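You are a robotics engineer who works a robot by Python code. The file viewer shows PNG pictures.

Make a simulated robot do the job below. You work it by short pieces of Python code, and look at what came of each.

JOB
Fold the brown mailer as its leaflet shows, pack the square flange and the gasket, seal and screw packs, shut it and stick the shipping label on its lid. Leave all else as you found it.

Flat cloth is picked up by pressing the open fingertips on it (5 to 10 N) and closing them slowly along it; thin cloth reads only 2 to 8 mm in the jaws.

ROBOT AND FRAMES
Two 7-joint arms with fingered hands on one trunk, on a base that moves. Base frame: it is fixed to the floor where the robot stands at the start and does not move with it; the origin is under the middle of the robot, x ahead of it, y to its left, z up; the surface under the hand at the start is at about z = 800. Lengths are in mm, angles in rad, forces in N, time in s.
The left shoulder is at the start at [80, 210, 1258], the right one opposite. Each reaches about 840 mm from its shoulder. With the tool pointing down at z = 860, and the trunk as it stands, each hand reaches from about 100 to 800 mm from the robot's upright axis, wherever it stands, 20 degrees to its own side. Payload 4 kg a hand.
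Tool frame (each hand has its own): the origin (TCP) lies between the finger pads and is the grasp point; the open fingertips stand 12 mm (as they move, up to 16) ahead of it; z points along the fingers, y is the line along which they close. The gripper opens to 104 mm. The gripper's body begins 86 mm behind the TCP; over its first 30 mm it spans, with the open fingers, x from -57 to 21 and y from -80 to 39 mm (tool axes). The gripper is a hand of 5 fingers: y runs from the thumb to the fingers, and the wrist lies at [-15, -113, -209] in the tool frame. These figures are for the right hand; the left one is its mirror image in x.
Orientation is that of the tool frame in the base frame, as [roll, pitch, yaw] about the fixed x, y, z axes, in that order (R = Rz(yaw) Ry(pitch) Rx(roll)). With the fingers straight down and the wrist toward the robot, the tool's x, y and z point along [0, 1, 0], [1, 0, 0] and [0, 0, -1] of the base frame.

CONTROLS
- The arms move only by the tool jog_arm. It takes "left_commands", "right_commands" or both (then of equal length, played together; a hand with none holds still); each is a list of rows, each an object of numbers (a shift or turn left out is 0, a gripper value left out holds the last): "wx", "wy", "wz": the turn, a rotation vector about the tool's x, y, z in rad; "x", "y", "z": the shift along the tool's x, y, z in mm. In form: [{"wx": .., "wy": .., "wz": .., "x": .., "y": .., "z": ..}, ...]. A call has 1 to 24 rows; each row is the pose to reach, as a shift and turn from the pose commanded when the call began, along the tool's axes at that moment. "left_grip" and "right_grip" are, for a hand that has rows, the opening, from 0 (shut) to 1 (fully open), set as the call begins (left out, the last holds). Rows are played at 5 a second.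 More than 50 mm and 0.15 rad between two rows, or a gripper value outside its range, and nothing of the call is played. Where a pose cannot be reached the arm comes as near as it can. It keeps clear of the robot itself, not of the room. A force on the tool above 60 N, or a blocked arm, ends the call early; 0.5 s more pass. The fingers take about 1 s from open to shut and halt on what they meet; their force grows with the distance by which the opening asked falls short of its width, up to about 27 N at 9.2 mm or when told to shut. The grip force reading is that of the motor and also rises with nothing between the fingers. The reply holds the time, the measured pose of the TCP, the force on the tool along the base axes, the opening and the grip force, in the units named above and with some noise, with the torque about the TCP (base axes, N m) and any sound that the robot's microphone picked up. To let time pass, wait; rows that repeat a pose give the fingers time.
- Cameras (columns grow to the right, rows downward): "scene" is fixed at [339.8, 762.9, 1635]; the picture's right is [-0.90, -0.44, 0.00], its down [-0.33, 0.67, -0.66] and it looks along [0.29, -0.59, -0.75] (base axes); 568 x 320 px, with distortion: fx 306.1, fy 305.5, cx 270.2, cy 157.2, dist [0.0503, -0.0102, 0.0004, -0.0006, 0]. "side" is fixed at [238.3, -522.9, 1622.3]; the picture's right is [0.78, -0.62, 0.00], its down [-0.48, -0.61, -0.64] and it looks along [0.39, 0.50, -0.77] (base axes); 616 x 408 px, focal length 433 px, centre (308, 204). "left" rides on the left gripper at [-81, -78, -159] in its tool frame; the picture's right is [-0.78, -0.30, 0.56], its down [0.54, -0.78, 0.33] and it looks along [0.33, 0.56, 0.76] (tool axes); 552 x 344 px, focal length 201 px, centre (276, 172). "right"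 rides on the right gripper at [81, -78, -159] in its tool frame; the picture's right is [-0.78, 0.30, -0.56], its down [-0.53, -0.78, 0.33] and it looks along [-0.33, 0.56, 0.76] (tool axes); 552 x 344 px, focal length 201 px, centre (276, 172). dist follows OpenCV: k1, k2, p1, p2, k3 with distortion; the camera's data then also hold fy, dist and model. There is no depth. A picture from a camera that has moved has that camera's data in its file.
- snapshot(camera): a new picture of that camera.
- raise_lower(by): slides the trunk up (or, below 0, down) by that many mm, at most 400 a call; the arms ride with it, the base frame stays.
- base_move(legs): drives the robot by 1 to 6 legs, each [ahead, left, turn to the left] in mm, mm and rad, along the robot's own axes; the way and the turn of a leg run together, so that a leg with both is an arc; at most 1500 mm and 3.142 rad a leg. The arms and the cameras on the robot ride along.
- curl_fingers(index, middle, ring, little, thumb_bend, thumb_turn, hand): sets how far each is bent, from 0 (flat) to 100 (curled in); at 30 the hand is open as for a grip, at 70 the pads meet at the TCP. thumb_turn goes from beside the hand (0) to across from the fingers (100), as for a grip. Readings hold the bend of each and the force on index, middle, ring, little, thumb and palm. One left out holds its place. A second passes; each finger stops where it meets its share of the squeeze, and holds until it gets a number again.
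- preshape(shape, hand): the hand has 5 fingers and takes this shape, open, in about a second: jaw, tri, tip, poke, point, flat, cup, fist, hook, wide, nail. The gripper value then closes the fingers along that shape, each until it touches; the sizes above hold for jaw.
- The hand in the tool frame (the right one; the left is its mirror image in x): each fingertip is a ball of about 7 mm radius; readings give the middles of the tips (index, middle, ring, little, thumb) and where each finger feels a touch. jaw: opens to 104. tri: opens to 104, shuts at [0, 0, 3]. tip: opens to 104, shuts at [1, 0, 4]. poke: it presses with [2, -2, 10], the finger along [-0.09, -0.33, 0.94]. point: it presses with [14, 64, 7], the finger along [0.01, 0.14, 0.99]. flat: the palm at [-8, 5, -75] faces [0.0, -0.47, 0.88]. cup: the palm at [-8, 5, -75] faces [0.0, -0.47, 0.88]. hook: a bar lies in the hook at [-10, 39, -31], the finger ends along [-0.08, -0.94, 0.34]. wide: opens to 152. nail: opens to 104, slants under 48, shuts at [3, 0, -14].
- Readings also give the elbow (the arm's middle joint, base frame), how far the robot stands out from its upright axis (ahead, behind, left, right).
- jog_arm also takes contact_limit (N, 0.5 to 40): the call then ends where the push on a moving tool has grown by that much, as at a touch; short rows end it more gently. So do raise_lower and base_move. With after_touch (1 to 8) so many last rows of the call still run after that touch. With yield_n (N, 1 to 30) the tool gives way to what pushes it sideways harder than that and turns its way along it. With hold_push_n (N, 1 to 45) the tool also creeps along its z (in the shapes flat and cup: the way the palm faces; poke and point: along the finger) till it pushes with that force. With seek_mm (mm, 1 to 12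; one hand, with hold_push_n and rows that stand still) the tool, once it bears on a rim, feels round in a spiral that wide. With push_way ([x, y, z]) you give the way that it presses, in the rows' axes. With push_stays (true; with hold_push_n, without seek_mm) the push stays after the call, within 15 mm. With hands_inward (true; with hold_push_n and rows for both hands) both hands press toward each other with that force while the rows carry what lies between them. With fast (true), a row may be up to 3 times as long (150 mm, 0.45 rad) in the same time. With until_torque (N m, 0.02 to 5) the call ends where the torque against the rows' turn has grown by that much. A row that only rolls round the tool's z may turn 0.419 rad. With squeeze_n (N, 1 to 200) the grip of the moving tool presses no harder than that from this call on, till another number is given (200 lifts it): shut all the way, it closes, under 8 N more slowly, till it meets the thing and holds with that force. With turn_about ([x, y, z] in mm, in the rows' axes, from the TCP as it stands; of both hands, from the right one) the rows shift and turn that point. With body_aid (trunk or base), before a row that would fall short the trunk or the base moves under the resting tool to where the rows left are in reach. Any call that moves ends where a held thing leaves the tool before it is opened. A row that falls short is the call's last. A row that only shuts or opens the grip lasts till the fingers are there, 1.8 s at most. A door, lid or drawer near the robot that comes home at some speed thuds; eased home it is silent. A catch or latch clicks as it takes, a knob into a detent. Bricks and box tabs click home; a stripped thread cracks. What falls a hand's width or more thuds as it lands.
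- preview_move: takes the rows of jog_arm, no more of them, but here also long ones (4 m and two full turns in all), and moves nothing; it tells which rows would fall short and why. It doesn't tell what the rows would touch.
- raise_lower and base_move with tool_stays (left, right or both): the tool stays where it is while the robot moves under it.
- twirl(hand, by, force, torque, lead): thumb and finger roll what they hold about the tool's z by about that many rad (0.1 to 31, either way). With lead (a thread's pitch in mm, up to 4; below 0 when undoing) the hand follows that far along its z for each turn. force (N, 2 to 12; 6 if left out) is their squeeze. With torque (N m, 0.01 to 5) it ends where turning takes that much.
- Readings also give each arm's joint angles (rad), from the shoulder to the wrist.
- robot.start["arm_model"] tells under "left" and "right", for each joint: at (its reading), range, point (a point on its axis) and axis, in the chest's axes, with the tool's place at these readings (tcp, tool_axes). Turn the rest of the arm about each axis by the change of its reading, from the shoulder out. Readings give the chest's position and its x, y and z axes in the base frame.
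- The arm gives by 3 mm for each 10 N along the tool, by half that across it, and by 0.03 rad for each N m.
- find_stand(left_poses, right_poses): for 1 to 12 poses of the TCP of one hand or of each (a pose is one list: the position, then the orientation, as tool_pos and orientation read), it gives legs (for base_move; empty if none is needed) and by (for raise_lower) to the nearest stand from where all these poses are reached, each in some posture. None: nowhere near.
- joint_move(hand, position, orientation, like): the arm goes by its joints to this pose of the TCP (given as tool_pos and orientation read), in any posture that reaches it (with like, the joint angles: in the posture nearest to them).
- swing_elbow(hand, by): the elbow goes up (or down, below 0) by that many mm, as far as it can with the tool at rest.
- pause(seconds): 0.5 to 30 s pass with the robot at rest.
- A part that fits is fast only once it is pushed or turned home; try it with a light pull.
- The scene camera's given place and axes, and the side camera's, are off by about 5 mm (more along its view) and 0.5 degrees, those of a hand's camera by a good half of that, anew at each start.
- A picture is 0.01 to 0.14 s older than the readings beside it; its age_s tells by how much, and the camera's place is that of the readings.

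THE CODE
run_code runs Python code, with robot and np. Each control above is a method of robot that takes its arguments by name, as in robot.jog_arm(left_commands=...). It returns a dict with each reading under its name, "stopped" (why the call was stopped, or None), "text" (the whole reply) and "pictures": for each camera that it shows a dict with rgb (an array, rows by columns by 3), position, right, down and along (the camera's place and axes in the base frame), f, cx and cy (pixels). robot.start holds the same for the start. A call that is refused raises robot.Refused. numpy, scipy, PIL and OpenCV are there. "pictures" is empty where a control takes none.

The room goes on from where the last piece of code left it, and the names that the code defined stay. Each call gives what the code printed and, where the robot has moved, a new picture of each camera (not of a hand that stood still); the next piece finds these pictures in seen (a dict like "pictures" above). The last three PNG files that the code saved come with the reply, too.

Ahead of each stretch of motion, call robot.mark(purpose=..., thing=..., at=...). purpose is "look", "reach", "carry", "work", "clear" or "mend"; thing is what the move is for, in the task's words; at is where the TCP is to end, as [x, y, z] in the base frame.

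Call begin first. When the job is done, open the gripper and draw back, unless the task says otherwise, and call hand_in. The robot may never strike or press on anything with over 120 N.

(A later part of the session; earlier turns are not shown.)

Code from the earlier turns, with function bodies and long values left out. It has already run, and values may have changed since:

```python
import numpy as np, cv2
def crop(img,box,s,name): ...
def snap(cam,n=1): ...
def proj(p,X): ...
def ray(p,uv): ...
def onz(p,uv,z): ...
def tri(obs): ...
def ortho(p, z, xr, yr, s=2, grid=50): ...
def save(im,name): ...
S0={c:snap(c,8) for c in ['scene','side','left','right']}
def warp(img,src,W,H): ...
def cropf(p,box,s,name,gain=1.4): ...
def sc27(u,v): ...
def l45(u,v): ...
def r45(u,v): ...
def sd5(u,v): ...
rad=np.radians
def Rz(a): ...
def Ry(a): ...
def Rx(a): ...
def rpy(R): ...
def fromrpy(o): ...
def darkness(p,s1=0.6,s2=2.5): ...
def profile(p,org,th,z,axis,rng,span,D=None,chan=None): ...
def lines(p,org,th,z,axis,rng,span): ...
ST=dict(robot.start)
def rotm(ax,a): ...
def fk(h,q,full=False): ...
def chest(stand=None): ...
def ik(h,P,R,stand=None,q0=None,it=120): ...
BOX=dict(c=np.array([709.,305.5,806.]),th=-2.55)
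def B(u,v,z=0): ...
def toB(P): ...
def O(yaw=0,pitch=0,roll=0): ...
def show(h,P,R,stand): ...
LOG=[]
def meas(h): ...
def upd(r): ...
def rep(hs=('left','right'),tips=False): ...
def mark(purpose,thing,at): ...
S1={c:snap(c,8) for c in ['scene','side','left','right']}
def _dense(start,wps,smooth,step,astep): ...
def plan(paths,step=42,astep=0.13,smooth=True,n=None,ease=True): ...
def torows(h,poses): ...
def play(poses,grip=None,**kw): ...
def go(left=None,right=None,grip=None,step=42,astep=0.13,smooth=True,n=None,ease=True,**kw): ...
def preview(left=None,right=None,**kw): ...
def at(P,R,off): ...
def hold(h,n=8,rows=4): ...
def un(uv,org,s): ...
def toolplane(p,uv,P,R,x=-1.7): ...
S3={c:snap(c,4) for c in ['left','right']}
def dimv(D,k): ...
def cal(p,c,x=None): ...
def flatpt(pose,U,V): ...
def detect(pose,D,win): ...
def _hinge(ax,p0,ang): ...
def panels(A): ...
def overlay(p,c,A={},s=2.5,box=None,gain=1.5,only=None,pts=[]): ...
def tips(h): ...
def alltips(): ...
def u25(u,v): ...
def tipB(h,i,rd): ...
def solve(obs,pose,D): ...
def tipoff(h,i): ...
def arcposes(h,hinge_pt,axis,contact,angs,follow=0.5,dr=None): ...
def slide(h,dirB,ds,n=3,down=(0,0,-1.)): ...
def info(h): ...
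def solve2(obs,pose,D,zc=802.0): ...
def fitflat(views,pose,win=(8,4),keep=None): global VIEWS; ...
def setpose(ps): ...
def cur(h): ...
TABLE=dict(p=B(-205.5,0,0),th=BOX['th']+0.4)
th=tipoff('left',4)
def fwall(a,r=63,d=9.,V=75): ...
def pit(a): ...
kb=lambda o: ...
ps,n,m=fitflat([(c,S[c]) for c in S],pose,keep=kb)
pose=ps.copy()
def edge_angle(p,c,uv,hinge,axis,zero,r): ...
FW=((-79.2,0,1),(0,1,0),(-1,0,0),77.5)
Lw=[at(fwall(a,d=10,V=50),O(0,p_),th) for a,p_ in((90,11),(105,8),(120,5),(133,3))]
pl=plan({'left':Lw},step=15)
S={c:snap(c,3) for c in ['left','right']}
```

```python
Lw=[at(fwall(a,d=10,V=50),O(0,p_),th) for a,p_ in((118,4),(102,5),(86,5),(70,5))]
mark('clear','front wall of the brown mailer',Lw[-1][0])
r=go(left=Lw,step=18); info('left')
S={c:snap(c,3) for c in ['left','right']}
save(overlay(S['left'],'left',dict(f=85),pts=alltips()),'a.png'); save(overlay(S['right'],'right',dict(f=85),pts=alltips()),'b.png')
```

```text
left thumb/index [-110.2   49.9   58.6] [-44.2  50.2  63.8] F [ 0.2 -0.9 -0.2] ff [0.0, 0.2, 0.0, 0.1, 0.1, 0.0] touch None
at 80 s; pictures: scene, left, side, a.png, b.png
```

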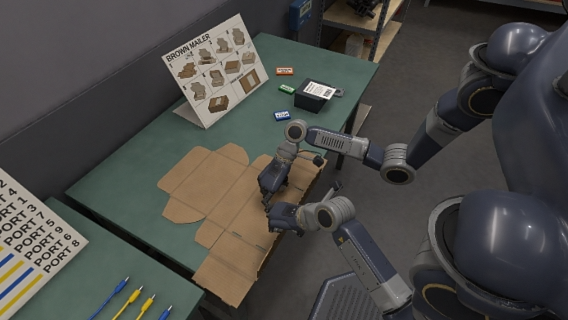

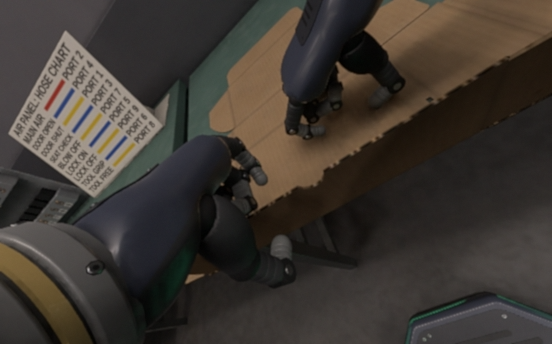

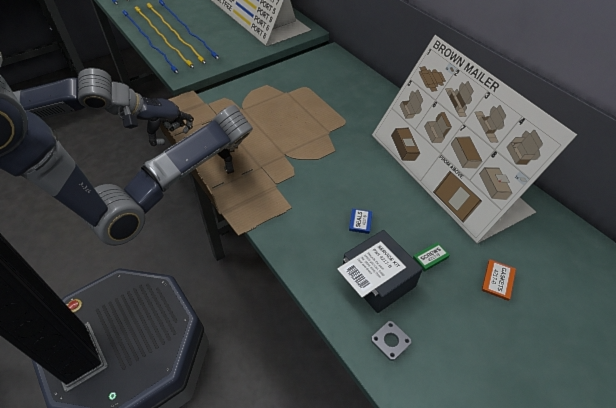

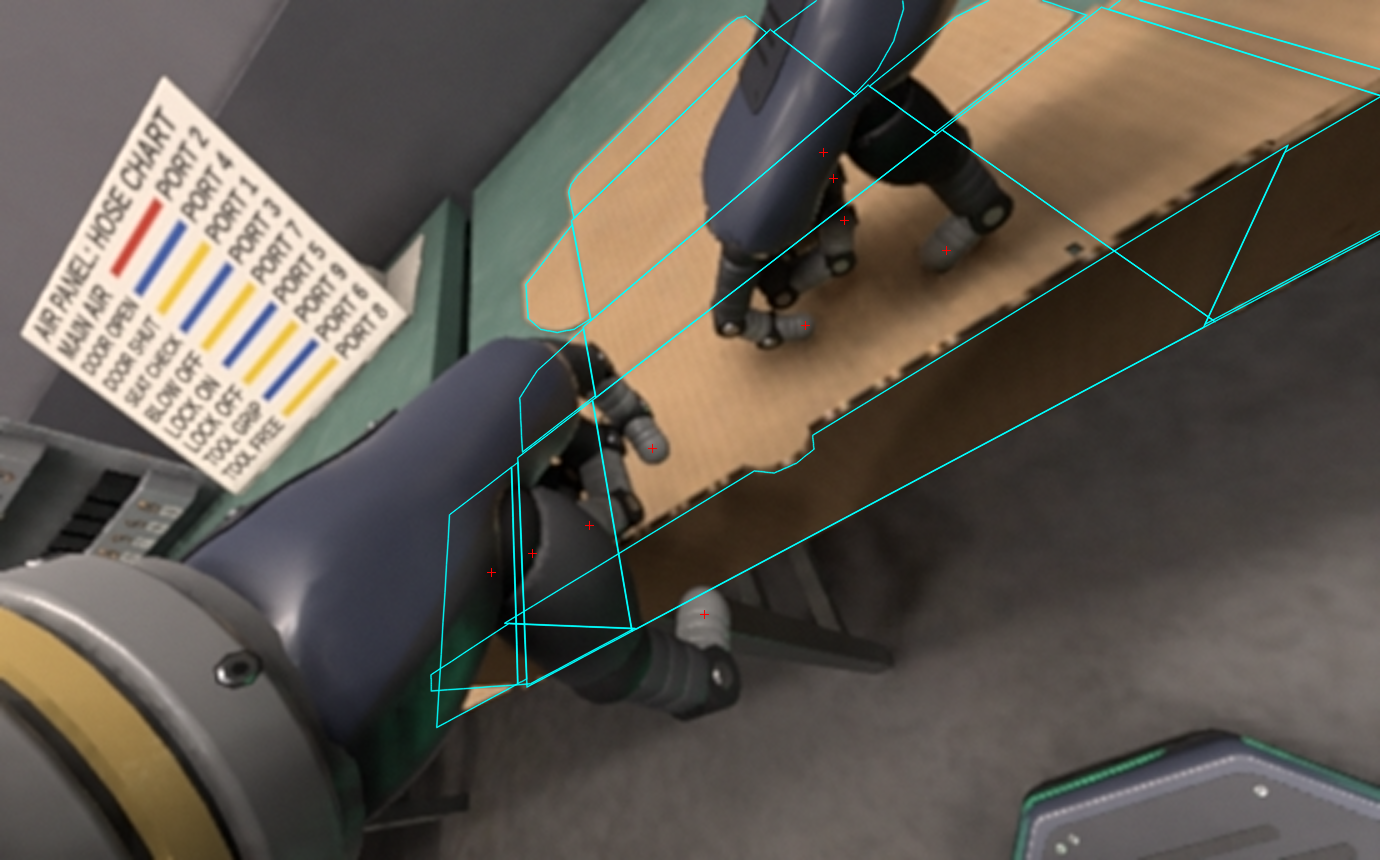

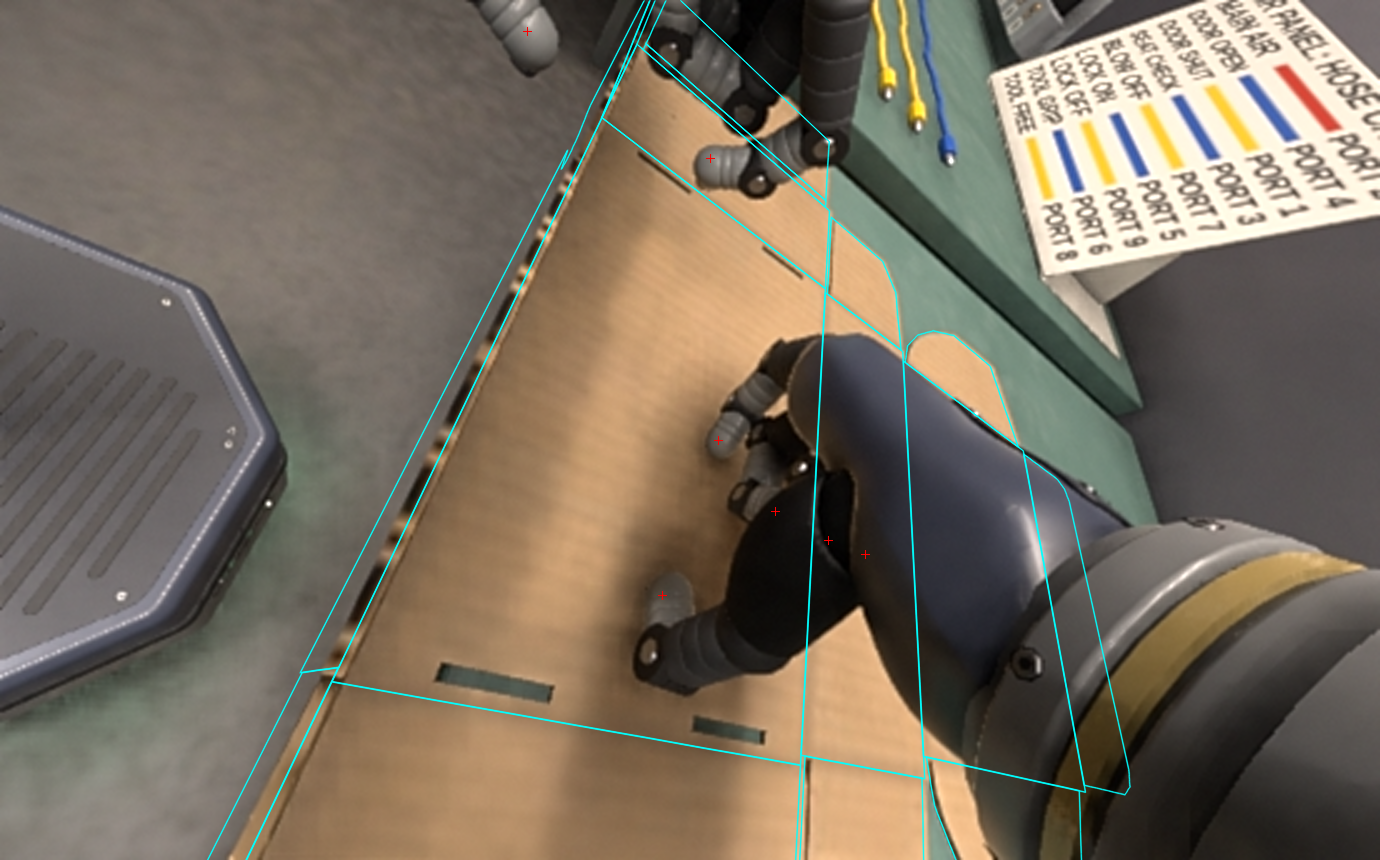

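```python
TIPS=dict(jaw=[[5.7,58.2,3.9],[-10.7,59,4],[-28.1,58.6,-.1],[-42.5,56.7,-18.9],[.2,-59.2,2]],
          shut=[[6,7,4],[-11,7,4],[-27,8,0],[-42,10,-12],[0,-8,3]])
def jawtips(w):
    f=np.clip(w/104,0,1); return np.array(TIPS['shut'],float)*(1-f)+np.array(TIPS['jaw'])*f
MCP=np.array([[7,35,-72],[-11,37,-73],[-28,34,-75],[-44,27,-81.]]); FL=[(38,23,17),(40,24,17),(38,23,17),(33,19,16)]
def finger(m,t,L,cpl=0.75):
    d=np.hypot(*(t-m)[1:]); bs=np.linspace(0,2.0,120)
    ex=L[0]+L[1]*np.cos(bs)+L[2]*np.cos(bs*(1+cpl)); ey=L[1]*np.sin(bs)+L[2]*np.sin(bs*(1+cpl))
    i=np.argmin(np.abs(np.hypot(ex,ey)-d)); a=np.arctan2((t-m)[2],(t-m)[1])-np.arctan2(ey[i],ex[i])
    p=m+[0,L[0]*np.cos(a),L[0]*np.sin(a)]; q=p+[0,L[1]*np.cos(a+bs[i]),L[1]*np.sin(a+bs[i])]
    p[0]=m[0]+(t[0]-m[0])*.5; q[0]=m[0]+(t[0]-m[0])*.8; return p,q
def caps(h,tp):
    "capsules (name,a,b,r) in the tool frame; tp: tips as the right hand's"
    tp=np.array(tp,float); C=[]
    for i,n in enumerate('imrl'):
        p,q=finger(MCP[i],tp[i],FL[i]); C+=[(n+'1',MCP[i],p,9),(n+'2',p,q,8),(n+'3',q,tp[i],7)]
        C.append(('palm',MCP[i]+[0,-4,-6],np.array([-15+(MCP[i][0]+15)*.6,-42,-122]),15))
    cm=np.array([2,-36,-104.]); t=tp[4]; v=t-cm; d=np.linalg.norm(v); u=v/d; out=np.array([0,-1,0.])-u*(-u[1]); out/=np.linalg.norm(out)
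    bow=np.sqrt(max(110**2-d*d,0))*.5
    m=cm+v*.42+out*bow*.8; ip=cm+v*.77+out*bow*.85
    C+=[('t1',cm,m,16),('t2',m,ip,10.5),('t3',ip,t,8)]
    C+=[('wrist',np.array([-15,-66,-147.]),np.array([-15,-113,-209.]),42),('cam',np.array([86,-86,-170.]),np.array([88,-90,-176.]),23),('brk',np.array([75,-88,-172.]),np.array([10,-85,-170.]),9)]
    if h=='left': C=[(n,a*[-1,1,1],b*[-1,1,1],r) for n,a,b,r in C]
    return C
def curtips(h): return np.array(ST[h+'_fingertips'])*([-1,1,1] if h=='left' else 1)
def spheres(h,tp):
    out=[];nm=[]
    for n,a,b,r in caps(h,tp):
        k=max(2,int(np.linalg.norm(b-a)/(r*.6))+1)
        for f in np.linspace(0,1,k): out.append(np.r_[a+(b-a)*f,r]); nm.append(n)
    return np.array(out),np.array(nm)
def polydist(X,Pg):
    n=np.cross(Pg[1]-Pg[0],Pg[-1]-Pg[0]); n/=np.linalg.norm(n); hgt=(X-Pg[0])@n
    e1=(Pg[1]-Pg[0])/np.linalg.norm(Pg[1]-Pg[0]); e2=np.cross(n,e1)
    x=np.stack([(X-Pg[0])@e1,(X-Pg[0])@e2],1); a=np.stack([(Pg-Pg[0])@e1,(Pg-Pg[0])@e2],1); b=np.roll(a,-1,0); e=b-a
    w=x[:,None]-a[None]; t=np.clip((w*e).sum(2)/(e*e).sum(1),0,1); de=np.linalg.norm(w-t[...,None]*e,axis=2).min(1)
    cr=((a[None,:,1]>x[:,None,1])!=(b[None,:,1]>x[:,None,1]))&(x[:,None,0]<a[None,:,0]+(x[:,None,1]-a[None,:,1])*e[None,:,0]/(e[None,:,1]+1e-12))
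    return np.hypot(hgt,np.where(cr.sum(1)%2==1,0,de))
def boxdist(X,lo,hi):
    d=np.maximum(np.maximum(np.array(lo)-X,X-np.array(hi)),0); return np.linalg.norm(d,axis=1)
def world_obst(Xw):
    Xt=(Xw-TABLE['p'])@Rz(TABLE['th'])
    return dict(table=boxdist(Xt,[0,-1100,-30],[680,256,0]),table2=boxdist(Xt,[72,286,-20],[700,1200,34]),holder=boxdist(Xw,[570,-315,800],[735,-180,885]),seals=boxdist(Xw,[680,-160,800],[765,-70,820]))
def sphW(h,P,R,tp):
    s,nm=spheres(h,tp); return P+s[:,:3]@R.T,s[:,3],nm
def clear(h,P,R,tp,A,M=None,skip=(),top=4,other=None,fore=None):
    X,r,nm=sphW(h,P,R,tp)
    if fore is not None:
        F=np.linspace(fore['wrist'],fore['elbow'],8); X=np.r_[X,F]; r=np.r_[r,[48]*8]; nm=np.r_[nm,['fore']*8]
    Xb=toB(X); res=[]
    ds={n:polydist(Xb,(Pg if M is None else Pg@M[:3,:3].T+M[:3,3]))-1.4 for n,(_,Pg) in panels(A).items()}; ds.update(world_obst(X))
    if other is not None: ds['other']=(np.linalg.norm(X[:,None]-other[0][None],axis=2)-other[1][None]).min(1)
    for n,d in ds.items():
        d=d-r; ok=~np.isin(nm,skip) if n not in('table','table2','holder','seals','other') else np.ones(len(nm),bool)
        i=np.argmin(np.where(ok,d,1e9)); res.append((round(float(d[i])),n,str(nm[i])))
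    return sorted(res)[:top]
def drawhand(im,p,c,h,s,box=(0,0),P=None,R=None,tp=None):
    if P is None: P,R=meas(h); tp=curtips(h)
    q=cal(p,c); X,r,nm=sphW(h,P,R,tp)
    for x,rr in zip(X,r):
        z=(x-q['position'])@q['along']
        if z<40: continue
        uv=(proj(q,x)-box[:2]+.5)*s-.5
        if np.abs(uv).max()<5000: cv2.circle(im,tuple(uv.astype(int)),int(rr*q['f']/z*s),(255,255,0),1,cv2.LINE_AA)
    return im
S.update({c:snap(c,4) for c in['scene','side']})
im=overlay(S['left'],'left',None,s=4,box=(220,0,460,180),gain=2); save(drawhand(im,S['left'],'left','right',4,(220,0)),'a.png')
bx=(230,100,380,270); im=overlay(S['scene'],'scene',None,s=7,box=bx,gain=2); drawhand(im,S['scene'],'scene','right',7,bx); save(drawhand(im,S['scene'],'scene','left',7,bx),'b.png')
bx=(70,60,270,200); im=overlay(S['side'],'side',None,s=6,box=bx,gain=2); drawhand(im,S['side'],'side','right',6,bx); save(drawhand(im,S['side'],'side','left',6,bx),'c.png')
print(edge_angle(S['right'],'right',u25(420,478),*FW))
```

```text
[(87.0, -95.3), (-89.9, -49.1)]
at 80 s; pictures: a.png, b.png, c.png
```

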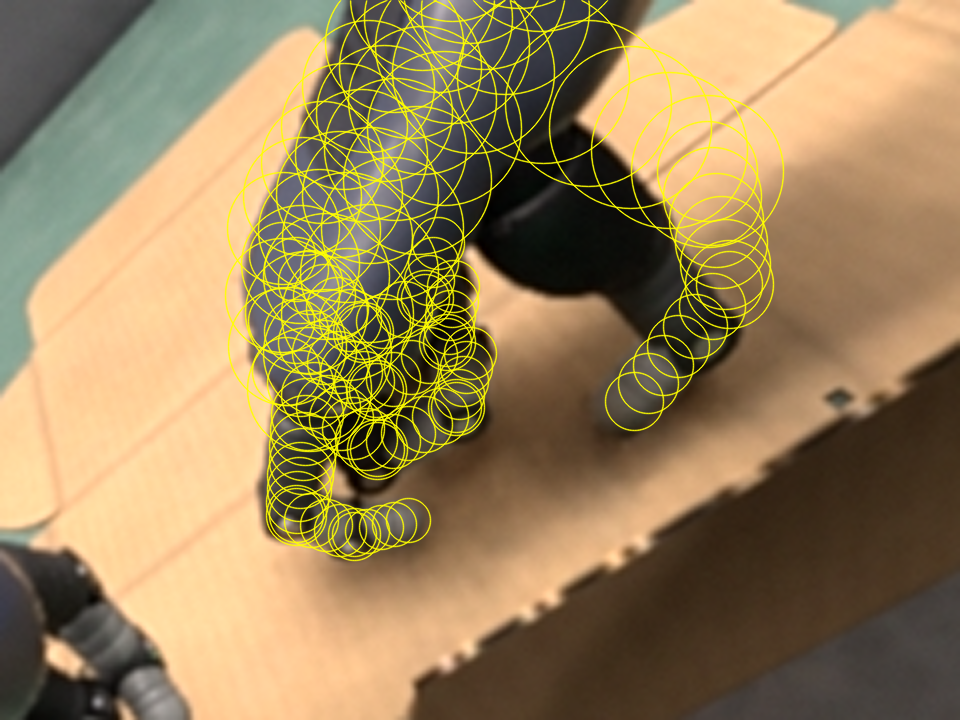

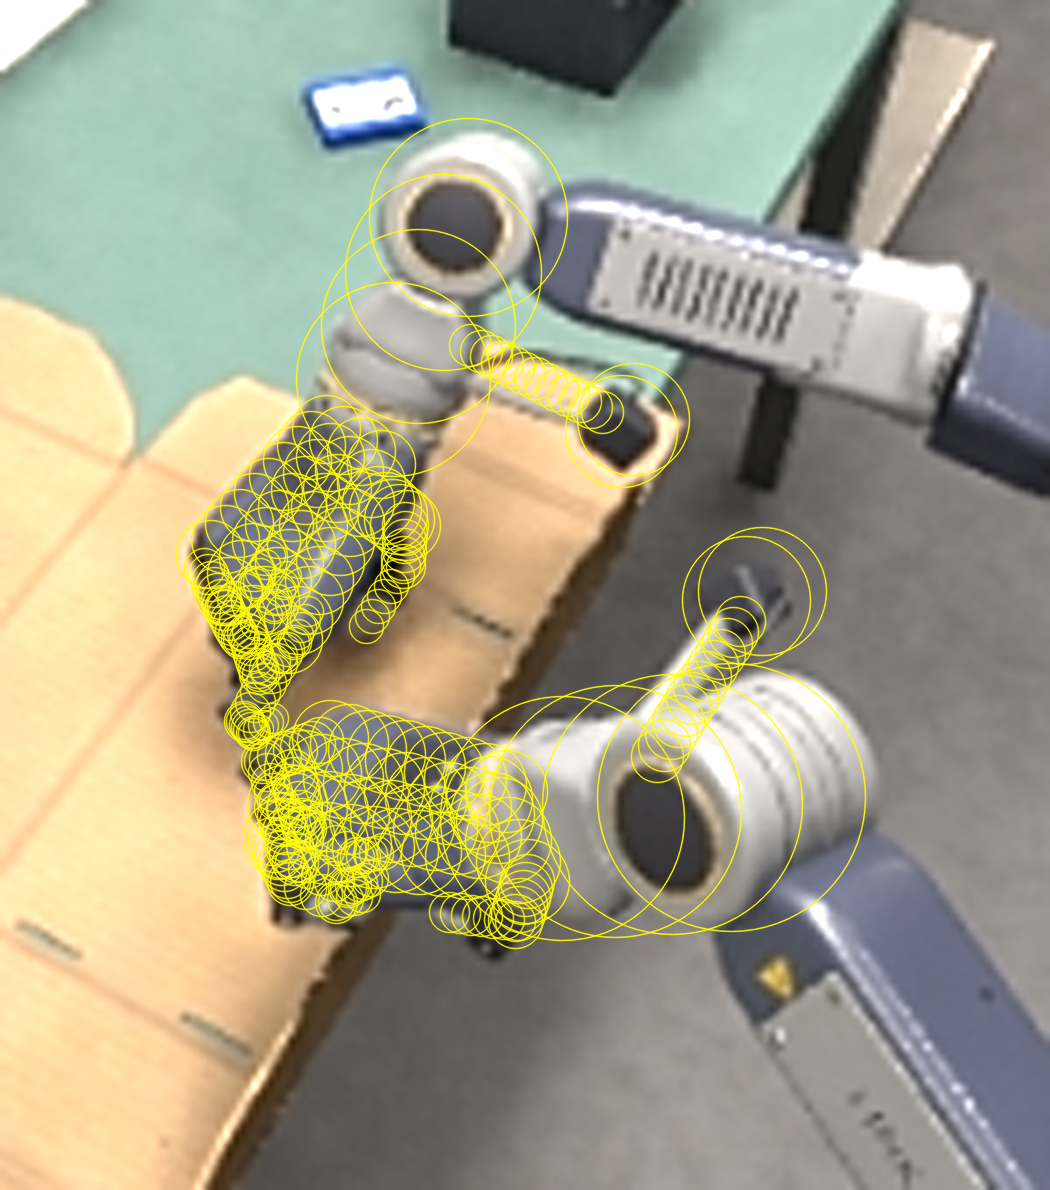

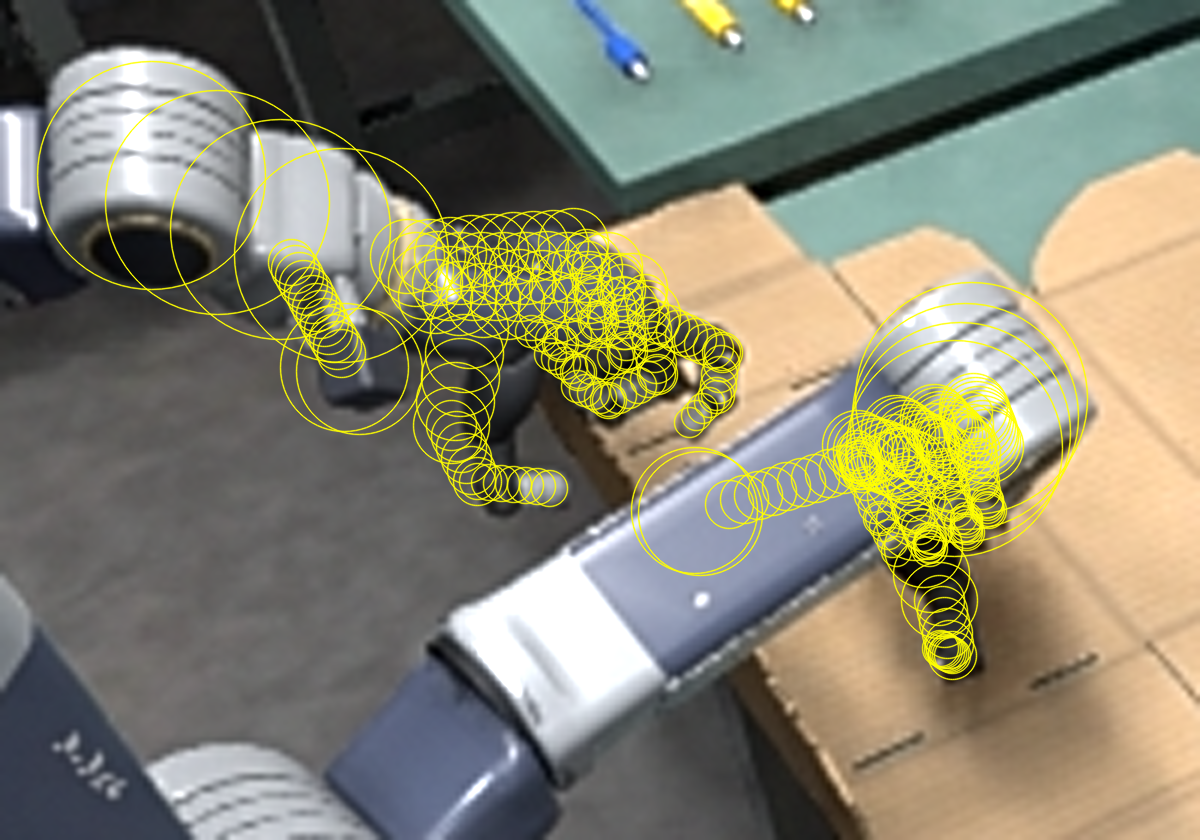

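```python
P,R=meas('right')
for nm,uv,x in(('cmc',(520,185),0),('mid',(580,235),0),('mcp',(635,255),0),('ip',(712,335),9),('tip',(630,402),0)):
    print(nm,toolplane(cal(S['left'],'left'),un(uv,(220,0),4),P,R,x))
# jaw / wide thumb from earlier pictures
rd=LOG[4]; P_,R_=np.array(rd['right_tool_pos']),fromrpy(rd['right_orientation'])
for nm,uv,x in(('cmc',(835,15),0),('mcp',(888,45),0),('ip',(918,117),9),('tip',(911,155),0)):
    print('jaw58',nm,toolplane(cal(S3['left'],'left'),u25(*uv),P_,R_,x))
```

```text
cmc [  0.  -26.6 -86.7]
mid [  0.  -34.2 -67.6]
mcp [  0.  -43.4 -54.5]
ip [  9.  -52.7 -28.5]
tip [  0.  -33.5 -11.2]
jaw58 cmc [  0.  -29.3 -69.1]
jaw58 mcp [  0.  -42.9 -46.7]
jaw58 ip [  9.  -44.  -16.3]
jaw58 tip [  0.  -36.8   4.6]
at 80 s; pictures: none, as the robot has not moved
```

```python
def caps(h,tp):
    tp=np.array(tp,float); C=[]
    for i,n in enumerate('imrl'):
        p,q=finger(MCP[i],tp[i],FL[i]); C+=[(n+'1',MCP[i],p,8.5),(n+'2',p,q,8),(n+'3',q,tp[i],7)]
        C.append(('palm',MCP[i]+[0,-3,-5],np.array([-15+(MCP[i][0]+15)*.6,-32,-117]),14))
    cm=np.array([0,-24,-89.]); t=tp[4]; v=t-cm; d=np.linalg.norm(v); u=v/d; out=np.array([0,-1,0.])-u*(-u[1]); out/=np.linalg.norm(out)
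    bow=np.sqrt(max(97.5**2-d*d,0))*.45
    m=cm+v*.43+out*bow*.6; ip=cm+v*.77+out*bow*.8
    C+=[('t1',cm,m,15),('t2',m,ip,10.5),('t3',ip,t,8)]
    C+=[('wrist',np.array([-15,-50,-130.]),np.array([-15,-75,-160.]),30),('wrist',np.array([-15,-85,-172.]),np.array([-15,-113,-209.]),43),('cam',np.array([84,-83,-166.]),np.array([86,-86,-170.]),21),('brk',np.array([75,-88,-172.]),np.array([10,-85,-170.]),9)]
    if h=='left': C=[(n,a*[-1,1,1],b*[-1,1,1],r) for n,a,b,r in C]
    return C
TIPS['wide']=[[5.4,81.4,-14],[-11.6,81.1,-11.2],[-27.8,82.1,-15.7],[-45.2,74.5,-33.2],[1.2,-83.3,-15.2]]
RB=lambda: Rz(BOX['th'])
def planeR(th,tau,psi):
    t=rad(th); er=np.array([np.cos(t),0,np.sin(t)]); en=np.array([-np.sin(t),0,np.cos(t)]); ev=np.array([0,1.,0])
    z=np.cos(rad(tau))*ev+np.sin(rad(tau))*en; y=-np.cos(rad(tau))*en+np.sin(rad(tau))*ev
    R=np.array([np.cross(y,z),y,z]).T
    return rotm(en,rad(psi))@R,er,en
def backpose(th,r,V,tau,psi,tp,org=(79.2,0,1),d=8.5,plane=None):
    R,er,en=planeR(th if plane is None else plane,tau,psi); t=rad(th)
    c=np.array(org,float)+r*np.array([np.cos(t),0,np.sin(t)])+[0,V,0]-en*d
    return at(B(*c),RB()@R,tp[1])
def tiltM(al,piv=-55): return _hinge([0,-1,0],[piv,0,0],al)
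def chk(h,pose_,tp,A,stand,M=None,skip=(),other=None,q0=None,label=''):
    s=ik(h,*pose_,stand,q0=q0)
    print(label,h,toB(pose_[0]).round(),'err %.0f/%.0f mg %.2f'%(s['err'],s['aerr'],s['margin']),np.round(s['q'],1).tolist(),'elb',s['elbow'].round(),clear(h,*pose_,tp,A,M,skip,other=other,fore=s))
    return s['q']
tj=np.array(TIPS['jaw'])
stand=(200,300,-2.3,1258)
Lh=at(B(3,-5,10),O(0,5),tj[1]*[-1,1,1])
chk('left',Lh,tj,dict(f=87),stand,label='hold')
oth=sphW('left',*Lh,tj)
for th_ in(120,125,130,135): print(th_,clear('left',*Lh,tj,dict(f=87,b=th_),top=5))
q=None
M=tiltM(18); org=(M@[79.2,0,1,1])[:3]
for V in(-215,-140):
    q=chk('right',backpose(9,150,V,20,-20,tj,org,d=22),tj,dict(f=87,b=-8,lid=-4),stand,M,q0=q,label='ins')
for th_,r_,V,tau,psi,A in[(30,160,-135,20,-20,dict(b=24,lid=12)),(55,150,-130,25,-10,dict(b=46,lid=18)),(80,130,-115,35,5,dict(b=74,lid=15)),(100,95,-100,45,15,dict(b=98,lid=8)),(118,72,-95,45,22,dict(b=118)),(133,66,-95,45,25,dict(b=133))]:
    q=chk('right',backpose(th_,r_,V,tau,psi,tj),tj,dict(f=87,**A),stand,skip=('i3','m3','r3'),other=oth,q0=q,label=str(th_))
```

```text
hold left [-56. -16.   9.] err 0/0 mg 0.71 [-0.2, -0.3, -0.6, 1.9, -0.7, -1.1, 0.9] elb [188. 544. 977.] [(-6, 'f', 't1'), (0, 'base', 'm3'), (3, 'table', 'm3'), (68, 'b', 'm3')]
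120 [(-6, 'f', 't1'), (0, 'base', 'm3'), (3, 'table', 'm3'), (34, 'lid', 'palm'), (40, 'b', 'm1')]
125 [(-6, 'f', 't1'), (0, 'base', 'm3'), (3, 'table', 'm3'), (23, 'lid', 'palm'), (34, 'b', 'm1')]
130 [(-6, 'f', 't1'), (0, 'base', 'm3'), (3, 'table', 'm3'), (11, 'lid', 'palm'), (25, 'tuck', 'wrist')]
135 [(-6, 'f', 't1'), (-1, 'lid', 'palm'), (0, 'base', 'm3'), (0, 'tuck', 'wrist'), (3, 'table', 'm3')]
ins right [ 217. -241.   98.] err 0/0 mg 0.42 [0.5, 0.7, 0.1, 0.5, 1.2, -1.6, 1.0] elb [ 419.    1. 1010.] [(-9, 'holder', 'fore'), (20, 'table', 'palm'), (30, 'dR', 'm3'), (40, 'seals', 'palm')]
ins right [ 217. -166.   98.] err 0/0 mg 0.58 [0.4, 0.5, -0.1, 0.7, 1.4, -1.4, 1.1] elb [392.  26. 989.] [(10, 'dR', 'i3'), (20, 'table', 'palm'), (23, 'lid', 'r3'), (26, 'ebR', 'palm')]
30 right [ 197. -161.  121.] err 0/0 mg 0.60 [0.5, 0.5, -0.2, 0.8, 1.6, -1.4, 0.8] elb [371.  30. 980.] [(-2, 'dR', 'r1'), (24, 'lid', 'l3'), (26, 'ebR', 'palm'), (29, 'table', 'palm')]
55 right [ 133. -160.  153.] err 0/0 mg 0.44 [0.7, 0.5, -0.5, 0.9, 1.8, -1.6, 0.3] elb [354.   3. 981.] [(-1, 'dR', 'r2'), (25, 'lid', 'l3'), (28, 'ebR', 'l1'), (37, 'b', 'l3')]
80 right [  67. -151.  149.] err 0/0 mg 0.40 [0.9, 0.6, -1.0, 1.0, 2.0, -1.6, -0.1] elb [ 345.  -51. 1001.] [(4, 'dR', 'r2'), (14, 'lid', 'm2'), (21, 'ebR', 'l3'), (22, 'b', 'l3')]
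100 right [  29. -140.  111.] err 0/0 mg 0.48 [1.0, 0.6, -1.3, 1.1, 1.9, -1.5, -0.4] elb [ 337.  -77. 1014.] [(8, 'b', 'r2'), (8, 'dR', 'r2'), (9, 'ebR', 'r2'), (9, 'lid', 'i2')]
118 right [   6. -132.   74.] err 0/0 mg 0.53 [1.3, 0.5, -1.5, 1.4, 1.7, -1.4, -0.5] elb [279. -52. 991.] [(7, 'lid', 'i2'), (8, 'dR', 't1'), (10, 'b', 'r2'), (10, 'ebR', 'r2')]
133 right [  -7. -131.   49.] err 0/0 mg 0.31 [1.6, 0.7, -1.9, 1.5, 1.9, -1.0, -0.9] elb [ 247. -100. 1023.] [(5, 'dR', 't1'), (7, 'lid', 'i2'), (10, 'b', 'r2'), (10, 'ebR', 'r2')]
at 80 s; pictures: none, as the robot has not moved
```

```python
cropf(S1['side'],(325,195,535,370),6,'a.png',1.5)
cropf(S1['scene'],(262,55,362,130),12,'b.png',1.6)
cropf(S0['right'],(140,35,320,215),6,'c.png',1.25)
```

```text
at 80 s; pictures: a.png, b.png, c.png
```

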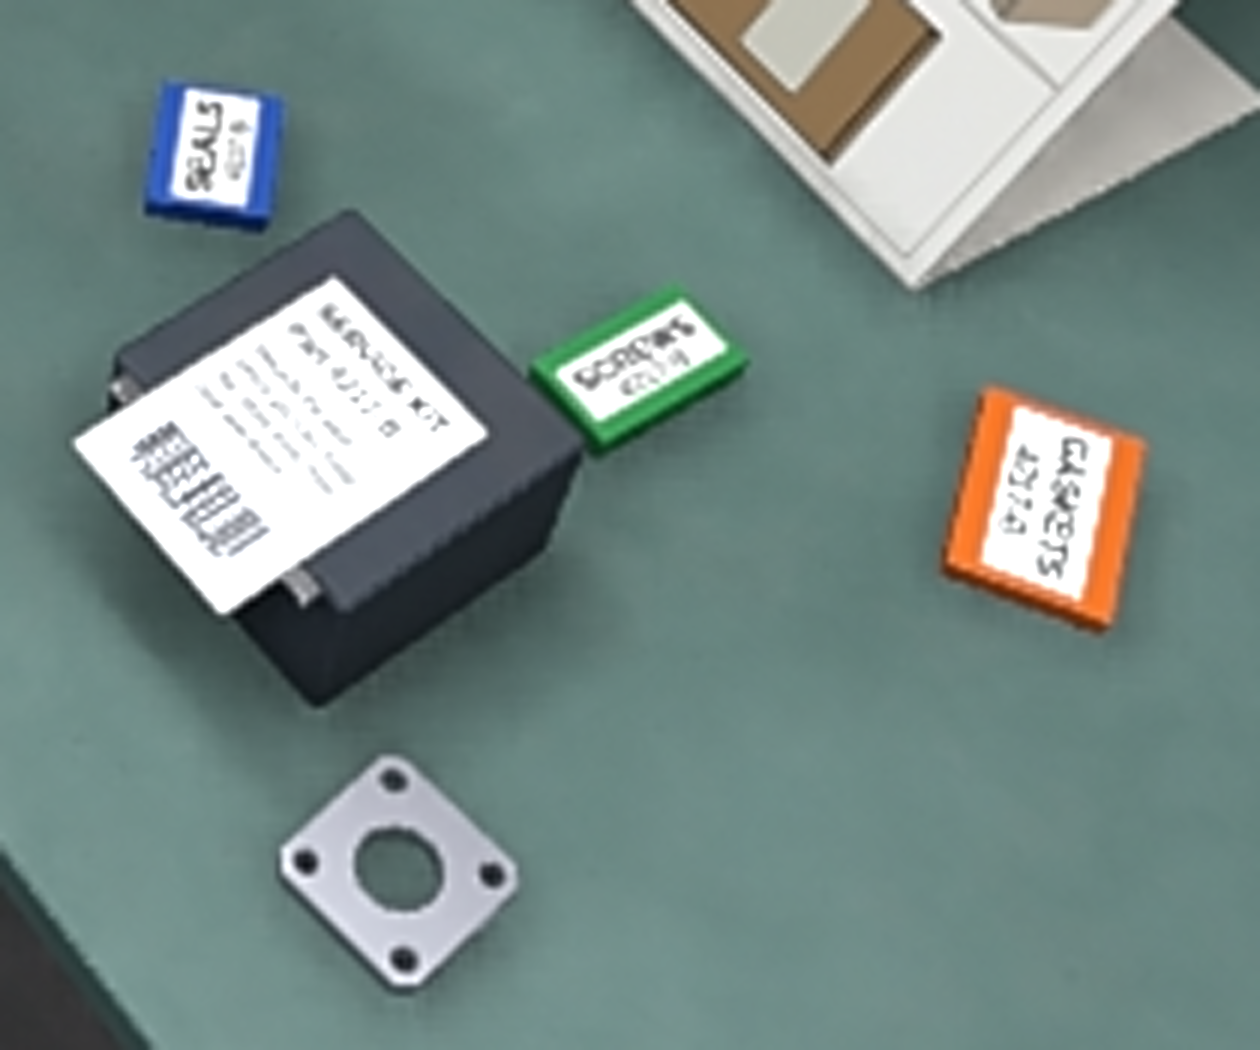

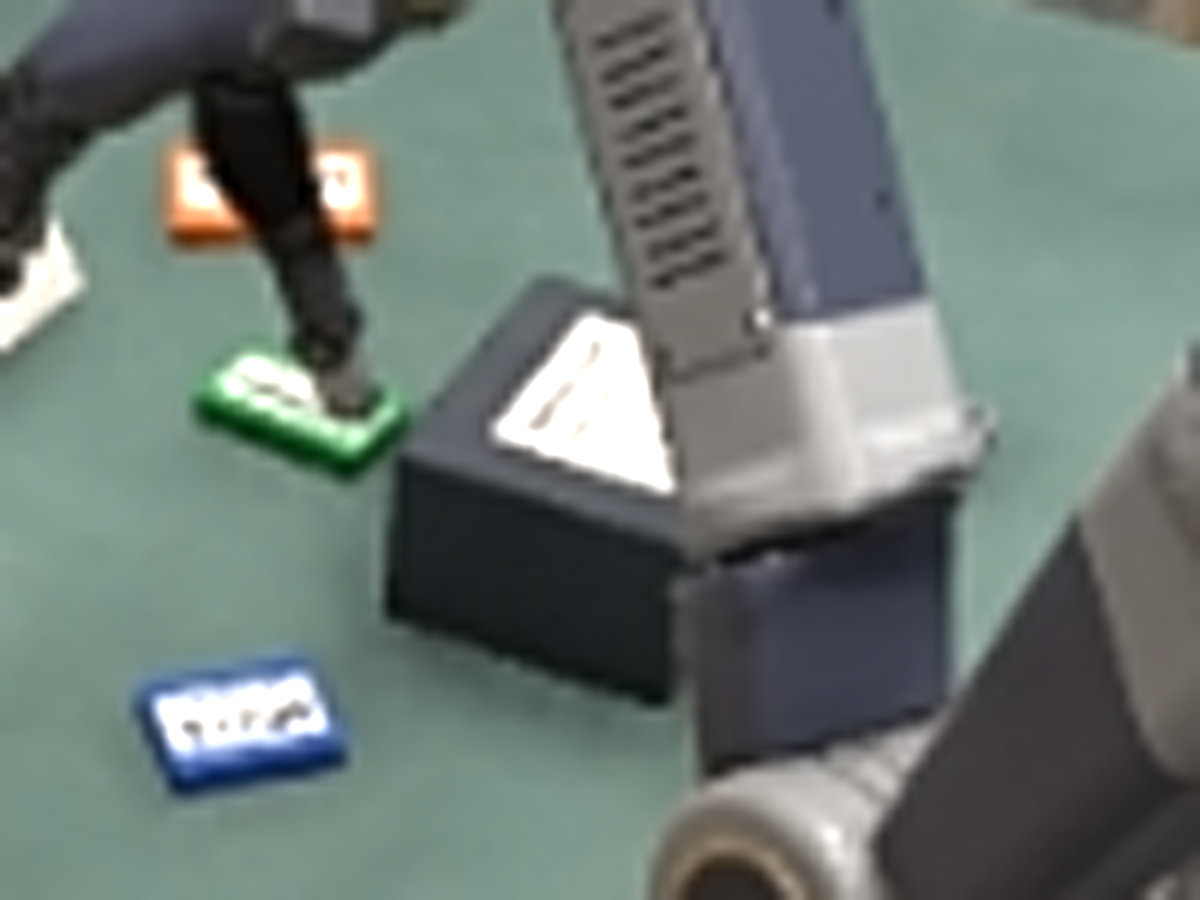

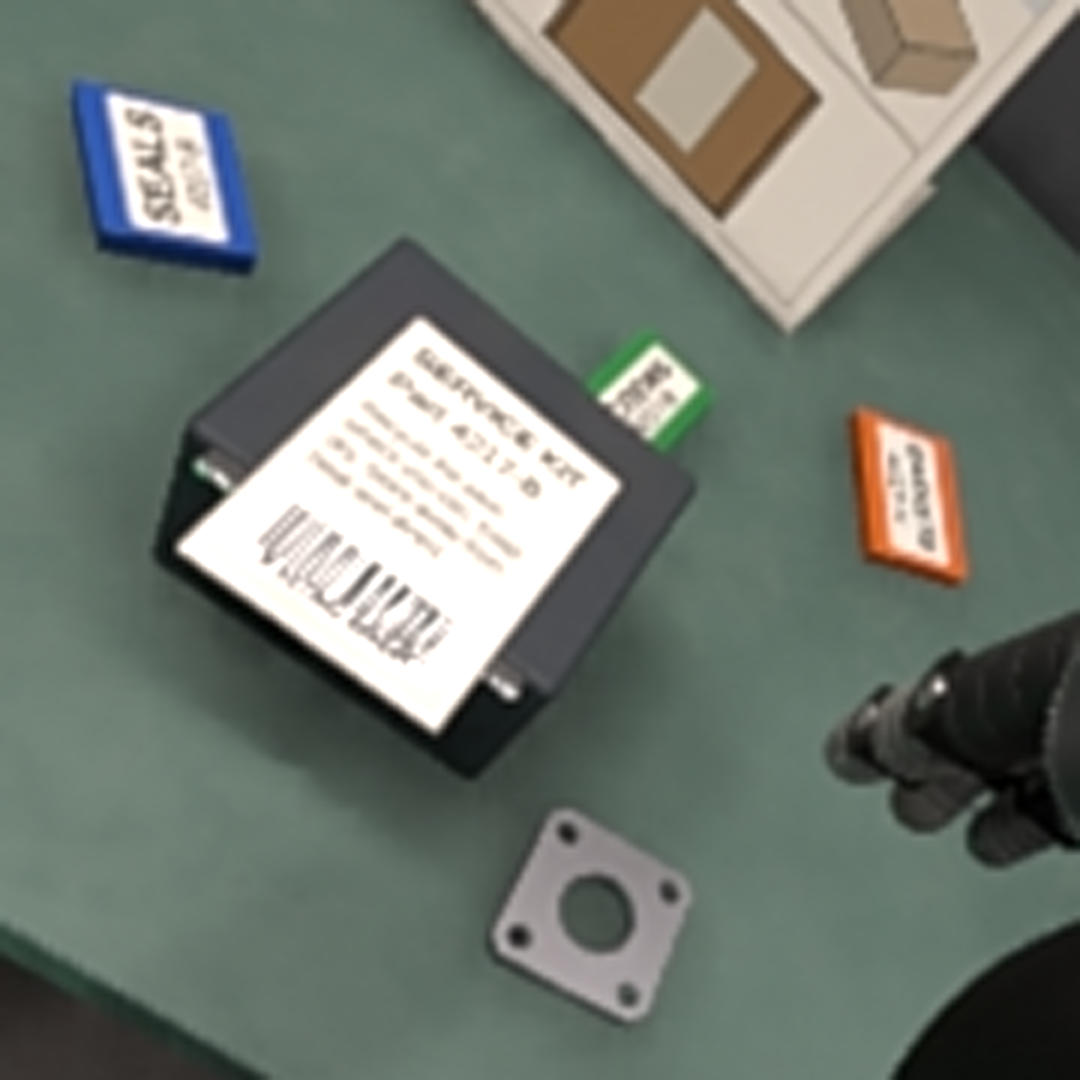

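```python
cS=cal(S1['side'],'side'); cR=cal(S0['right'],'right'); cC=cal(S1['scene'],'scene')
us=lambda u,v: un((u,v),(325,195),6); ur=lambda u,v: un((u,v),(140,35),6); uc=lambda u,v: un((u,v),(262,55),12)
PT={}
for nm,o in dict(hBL=[(cS,us(351,208)),(cR,ur(406,235)),(cC,uc(400,455))],hBR=[(cS,us(589,440)),(cR,ur(697,487)),(cC,uc(548,272))],hFL=[(cS,us(113,358)),(cR,ur(190,424))],hFR=[(cS,us(345,612)),(cR,ur(548,697))],
  hFRb=[(cS,us(317,707)),(cR,ur(474,778))],lBL=[(cS,us(335,276)),(cR,ur(421,315)),(cC,uc(492,432))],lBR=[(cS,us(490,432)),(cR,ur(624,486)),(cC,uc(592,310))],lFL=[(cS,us(70,441)),(cR,ur(174,548))],lFR=[(cS,us(225,618)),(cR,ur(439,737))],
  barL=[(cS,us(112,388)),(cR,ur(197,461))],barR=[(cS,us(308,598)),(cR,ur(516,695))],
  fl=[(cS,us(398,868)),(cR,ur(597,912))],fl1=[(cS,us(394,779)),(cR,ur(567,832))],fl2=[(cS,us(492,874)),(cR,ur(669,890))],fl3=[(cS,us(403,959)),(cR,ur(628,993))],fl4=[(cS,us(305,861)),(cR,ur(518,934))],
  se1=[(cS,us(163,80)),(cR,ur(74,79))],se2=[(cS,us(286,94)),(cR,ur(228,110))],se3=[(cS,us(271,219)),(cR,ur(259,259))],se4=[(cS,us(145,203)),(cR,ur(101,236))],
  ga1=[(cS,us(985,386)),(cR,ur(859,406))],ga2=[(cS,us(1147,438)),(cR,ur(952,438))],ga3=[(cS,us(1113,622)),(cR,ur(970,575))],ga4=[(cS,us(945,563)),(cR,ur(871,551))],
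  sc1=[(cS,us(678,284)),(cR,ur(650,328))],sc2=[(cS,us(750,360)),(cR,ur(717,392))]).items():
    X,e=tri(o); PT[nm]=X; print(nm,X,np.round(e,1))
for U0 in(5,-5,-15):
    for p_ in(-8,-4,0,4):
        Lh=at(B(U0,-5,10),O(0,p_),tj[1]*[-1,1,1])
        c=dict((n,d) for d,n,_ in clear('left',*Lh,tj,dict(f=87,b=131),top=9)); print(U0,p_,{k:c.get(k) for k in('f','lid','tuck')},end=' | ')
    print()
```

```text
hBL [ 708.1 -199.5  872.1] [0.7 0.7 0.6]
hBR [ 700.9 -317.6  873.1] [1.1 0.7 0.3]
hFL [ 601.8 -193.8  872. ] [0.5 0.7]
hFR [ 598.8 -310.2  864.7] [0.  0.1]
hFRb [ 597.9 -310.6  798.5] [0.2 0.2]
lBL [ 681.6 -218.6  876. ] [0.4 0.5 0.2]
lBR [ 675.8 -296.3  877.5] [0.7 0.5 0.2]
lFL [ 568.3 -210.1  871.5] [0.  0.1]
lFR [ 564.6 -289.5  869.9] [0.2 0.1]
barL [ 596.5 -200.   866.4] [0.7 0.9]
barR [ 589.8 -301.2  870.6] [0.2 0.2]
fl [ 576.6 -368.7  803.5] [0.1 0.1]
fl1 [ 597.1 -346.5  803.6] [0.1 0. ]
fl2 [ 599.1 -389.1  803.6] [0.1 0.1]
fl3 [ 556.3 -390.8  804.1] [0.1 0.1]
fl4 [ 554.9 -348.1  803. ] [0.1 0.2]
se1 [733.2 -81.7 812.3] [0.  0.1]
se2 [ 769.2 -115.3  809.1] [0.3 0.4]
se3 [ 723.6 -155.1  805.7] [0.2 0.3]
se4 [ 690.  -119.5  806.4] [0.1 0.2]
ga1 [ 876.6 -374.3  807.4] [0.3 0.3]
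ga2 [ 902.8 -424.8  809.5] [0.4 0.3]
ga3 [ 831.7 -460.7  808. ] [0.5 0.4]
ga4 [ 807.5 -410.3  803. ] [0.  0.1]
sc1 [ 819.3 -275.4  812. ] [0.2 0.2]
sc2 [ 815.8 -313.5  810.4] [0.5 0.5]
5 -8 {'f': -15, 'lid': -11, 'tuck': -33} | 5 -4 {'f': -14, 'lid': -6, 'tuck': -17} | 5 0 {'f': -10, 'lid': 0, 'tuck': -1} | 5 4 {'f': -9, 'lid': 5, 'tuck': 15} | 
-5 -8 {'f': -6, 'lid': -3, 'tuck': -25} | -5 -4 {'f': -5, 'lid': 2, 'tuck': -9} | -5 0 {'f': -3, 'lid': 7, 'tuck': 6} | -5 4 {'f': 0, 'lid': 13, 'tuck': 22} | 
-15 -8 {'f': 2, 'lid': 4, 'tuck': -18} | -15 -4 {'f': 4, 'lid': 10, 'tuck': -2} | -15 0 {'f': 7, 'lid': 15, 'tuck': 14} | -15 4 {'f': 9, 'lid': 20, 'tuck': 30} |
at 80 s; pictures: none, as the robot has not moved
```

```python
def world_obst(Xw):
    Xt=(Xw-TABLE['p'])@Rz(TABLE['th'])
    return dict(table=boxdist(Xt,[0,-1100,-30],[680,256,0]),table2=boxdist(Xt,[72,286,-20],[700,1200,30]),holder=np.minimum(boxdist(Xw,[597,-318,800],[709,-194,876]),boxdist(Xw,[564,-292,868],[600,-208,877])),seals=boxdist(Xw,[688,-156,800],[770,-80,813]))
def pathchk(h,wps,tp,A,M=None,skip=(),other=None,stand=None,every=2,**kw):
    pl=plan({h:wps},**kw)[h]; q=None; worst={}; mg=9; er=0
    for i,(P,R) in enumerate(pl):
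        if i%every and i!=len(pl)-1: continue
        s=ik(h,P,R,stand,q0=q,it=60); q=s['q']; mg=min(mg,s['margin']); er=max(er,s['err'])
        Ai=A(i/(len(pl)-1)) if callable(A) else A
        for d,n,w in clear(h,P,R,tp,Ai,M,skip,top=30,other=other,fore=s):
            if n not in worst or d<worst[n][0]: worst[n]=(d,w,i)
    print(h,len(pl),'rows, margin %.2f err %.0f'%(mg,er),sorted([(v[0],n,v[1],v[2]) for n,v in worst.items()])[:7])
P,R=cur('right'); PL,RL=cur('left')
Rb=RB()
pre=backpose(12,150,-222,20,-28,tj,(72.6,0,42),d=22)
def sh(pose_,d): return (pose_[0]+Rb@np.array(d,float),pose_[1])
Rw=[(P+[0,0,35],R),(B(0,-130,125),Rb@planeR(150,25,10)[0]),(B(40,-210,165),Rb@planeR(100,25,0)[0]),(B(95,-250,165),Rb@planeR(55,20,-15)[0]),sh(pre,(-90,-5,35))]
Lw=[(PL+[0,0,30],RL),(B(-172,-8,112),O(0,-6))]
pathchk('right',Rw,curtips('right'),dict(f=87),astep=0.145); pathchk('left',Lw,curtips('left'),dict(f=87))
preview(left=Lw,right=Rw,astep=0.145)
```

```text
right 28 rows, margin 0.32 err 0 [(8, 'base', 't3', 0), (10, 'table', 't3', 0), (13, 'holder', 'fore', 20), (32, 'sR', 't2', 0), (50, 'b', 'r1', 0), (52, 'efR', 't2', 8), (57, 'iR', 'palm', 27)]
left 5 rows, margin 0.24 err 0 [(18, 'f', 't3', 0), (46, 'efL', 'l2', 0), (74, 'base', 't3', 0), (77, 'table', 'i3', 0), (104, 'sL', 't3', 0), (121, 'efR', 'i2', 4), (133, 'b', 'i2', 0)]
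28 rows; right hand would fall short: row 24 (row 24: joint 4 at its end (1 is at the shoulder); short by 4.0 mm and 5.498 rad; another posture of the arm reaches the last pose; with body_aid the robot looks for a place from which the rows are in reach)
left fingertips at the last pose, as now bent (base frame): [[436.0, 309.0, 919.0], [404.0, 321.0, 958.0], [403.0, 337.0, 967.0], [404.0, 348.0, 974.0], [370.0, 314.0, 927.0]]
right fingertips at the last pose, as now bent (base frame): [[683.0, 46.0, 907.0], [646.0, 12.0, 924.0], [629.0, 13.0, 920.0], [616.0, 13.0, 917.0], [659.0, 27.0, 967.0]]
at 80 s; pictures: scene, side
```

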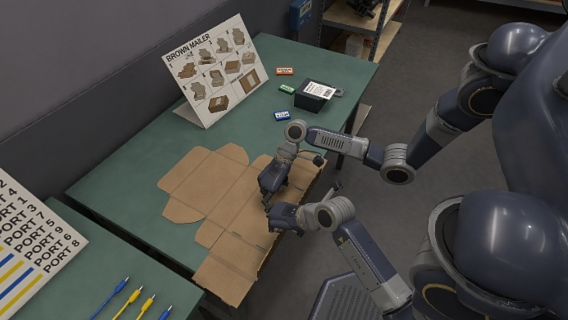

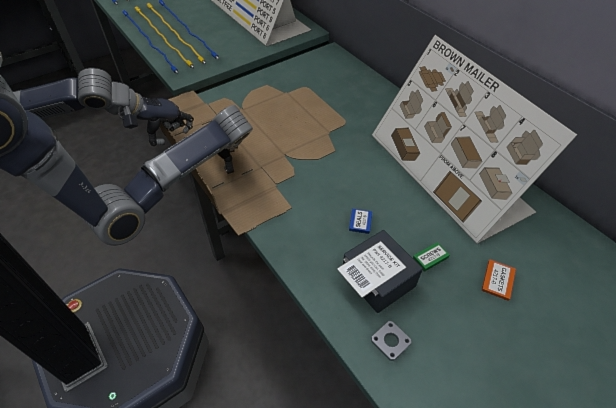

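```python
P,R=cur('right'); PL,RL=cur('left')
Rw=[(P+[0,0,38],R),(B(0,-125,120),Rb@planeR(150,20,10)[0]),(B(10,-190,165),Rb@planeR(85,12,-5)[0])]
Lw=[(PL+[0,0,32],RL),(B(-160,-5,112),O(0,-4))]
pathchk('right',Rw,curtips('right'),dict(f=87),astep=0.145)
preview(left=Lw,right=Rw,astep=0.145)
mark('reach','lid of the brown mailer',Rw[-1][0])
r=go(left=Lw,right=Rw,astep=0.145); rep()
```

```text
right 19 rows, margin 0.41 err 0 [(8, 'base', 't3', 0), (10, 'table', 't3', 0), (32, 'sR', 't2', 0), (47, 'efR', 't2', 10), (51, 'b', 'r1', 0), (60, 'f', 't2', 6), (75, 'iR', 'wrist', 10)]
19 rows; every row is in reach
left fingertips at the last pose, as now bent (base frame): [[448.0, 311.0, 920.0], [414.0, 323.0, 959.0], [413.0, 339.0, 967.0], [414.0, 350.0, 974.0], [382.0, 316.0, 926.0]]
right fingertips at the last pose, as now bent (base frame): [[604.0, 111.0, 964.0], [571.0, 71.0, 955.0], [567.0, 64.0, 938.0], [565.0, 58.0, 927.0], [538.0, 101.0, 971.0]]
t 85.2 stopped: None {}
  left box [-159.1   -5.2  111.2] F [ 0.1  0.1 -0.2] w 51.5 gf 0.1 ff [0.1, 0.0, 0.0, 0.0, 0.0, 0.0] q [-0.32, -0.03, -0.64, 2.13, -0.48, -1.71, 0.75]
  right box [  10.1 -189.5  167.5] F [-1.   0.1  0. ] w 51.4 gf 0.0 ff [0.0, 0.0, 0.1, 0.0, 0.1, 0.0] q [0.31, 0.3, 0.36, 1.15, 1.47, -1.74, -0.01]
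at 85 s; pictures: scene, right, left, side
```

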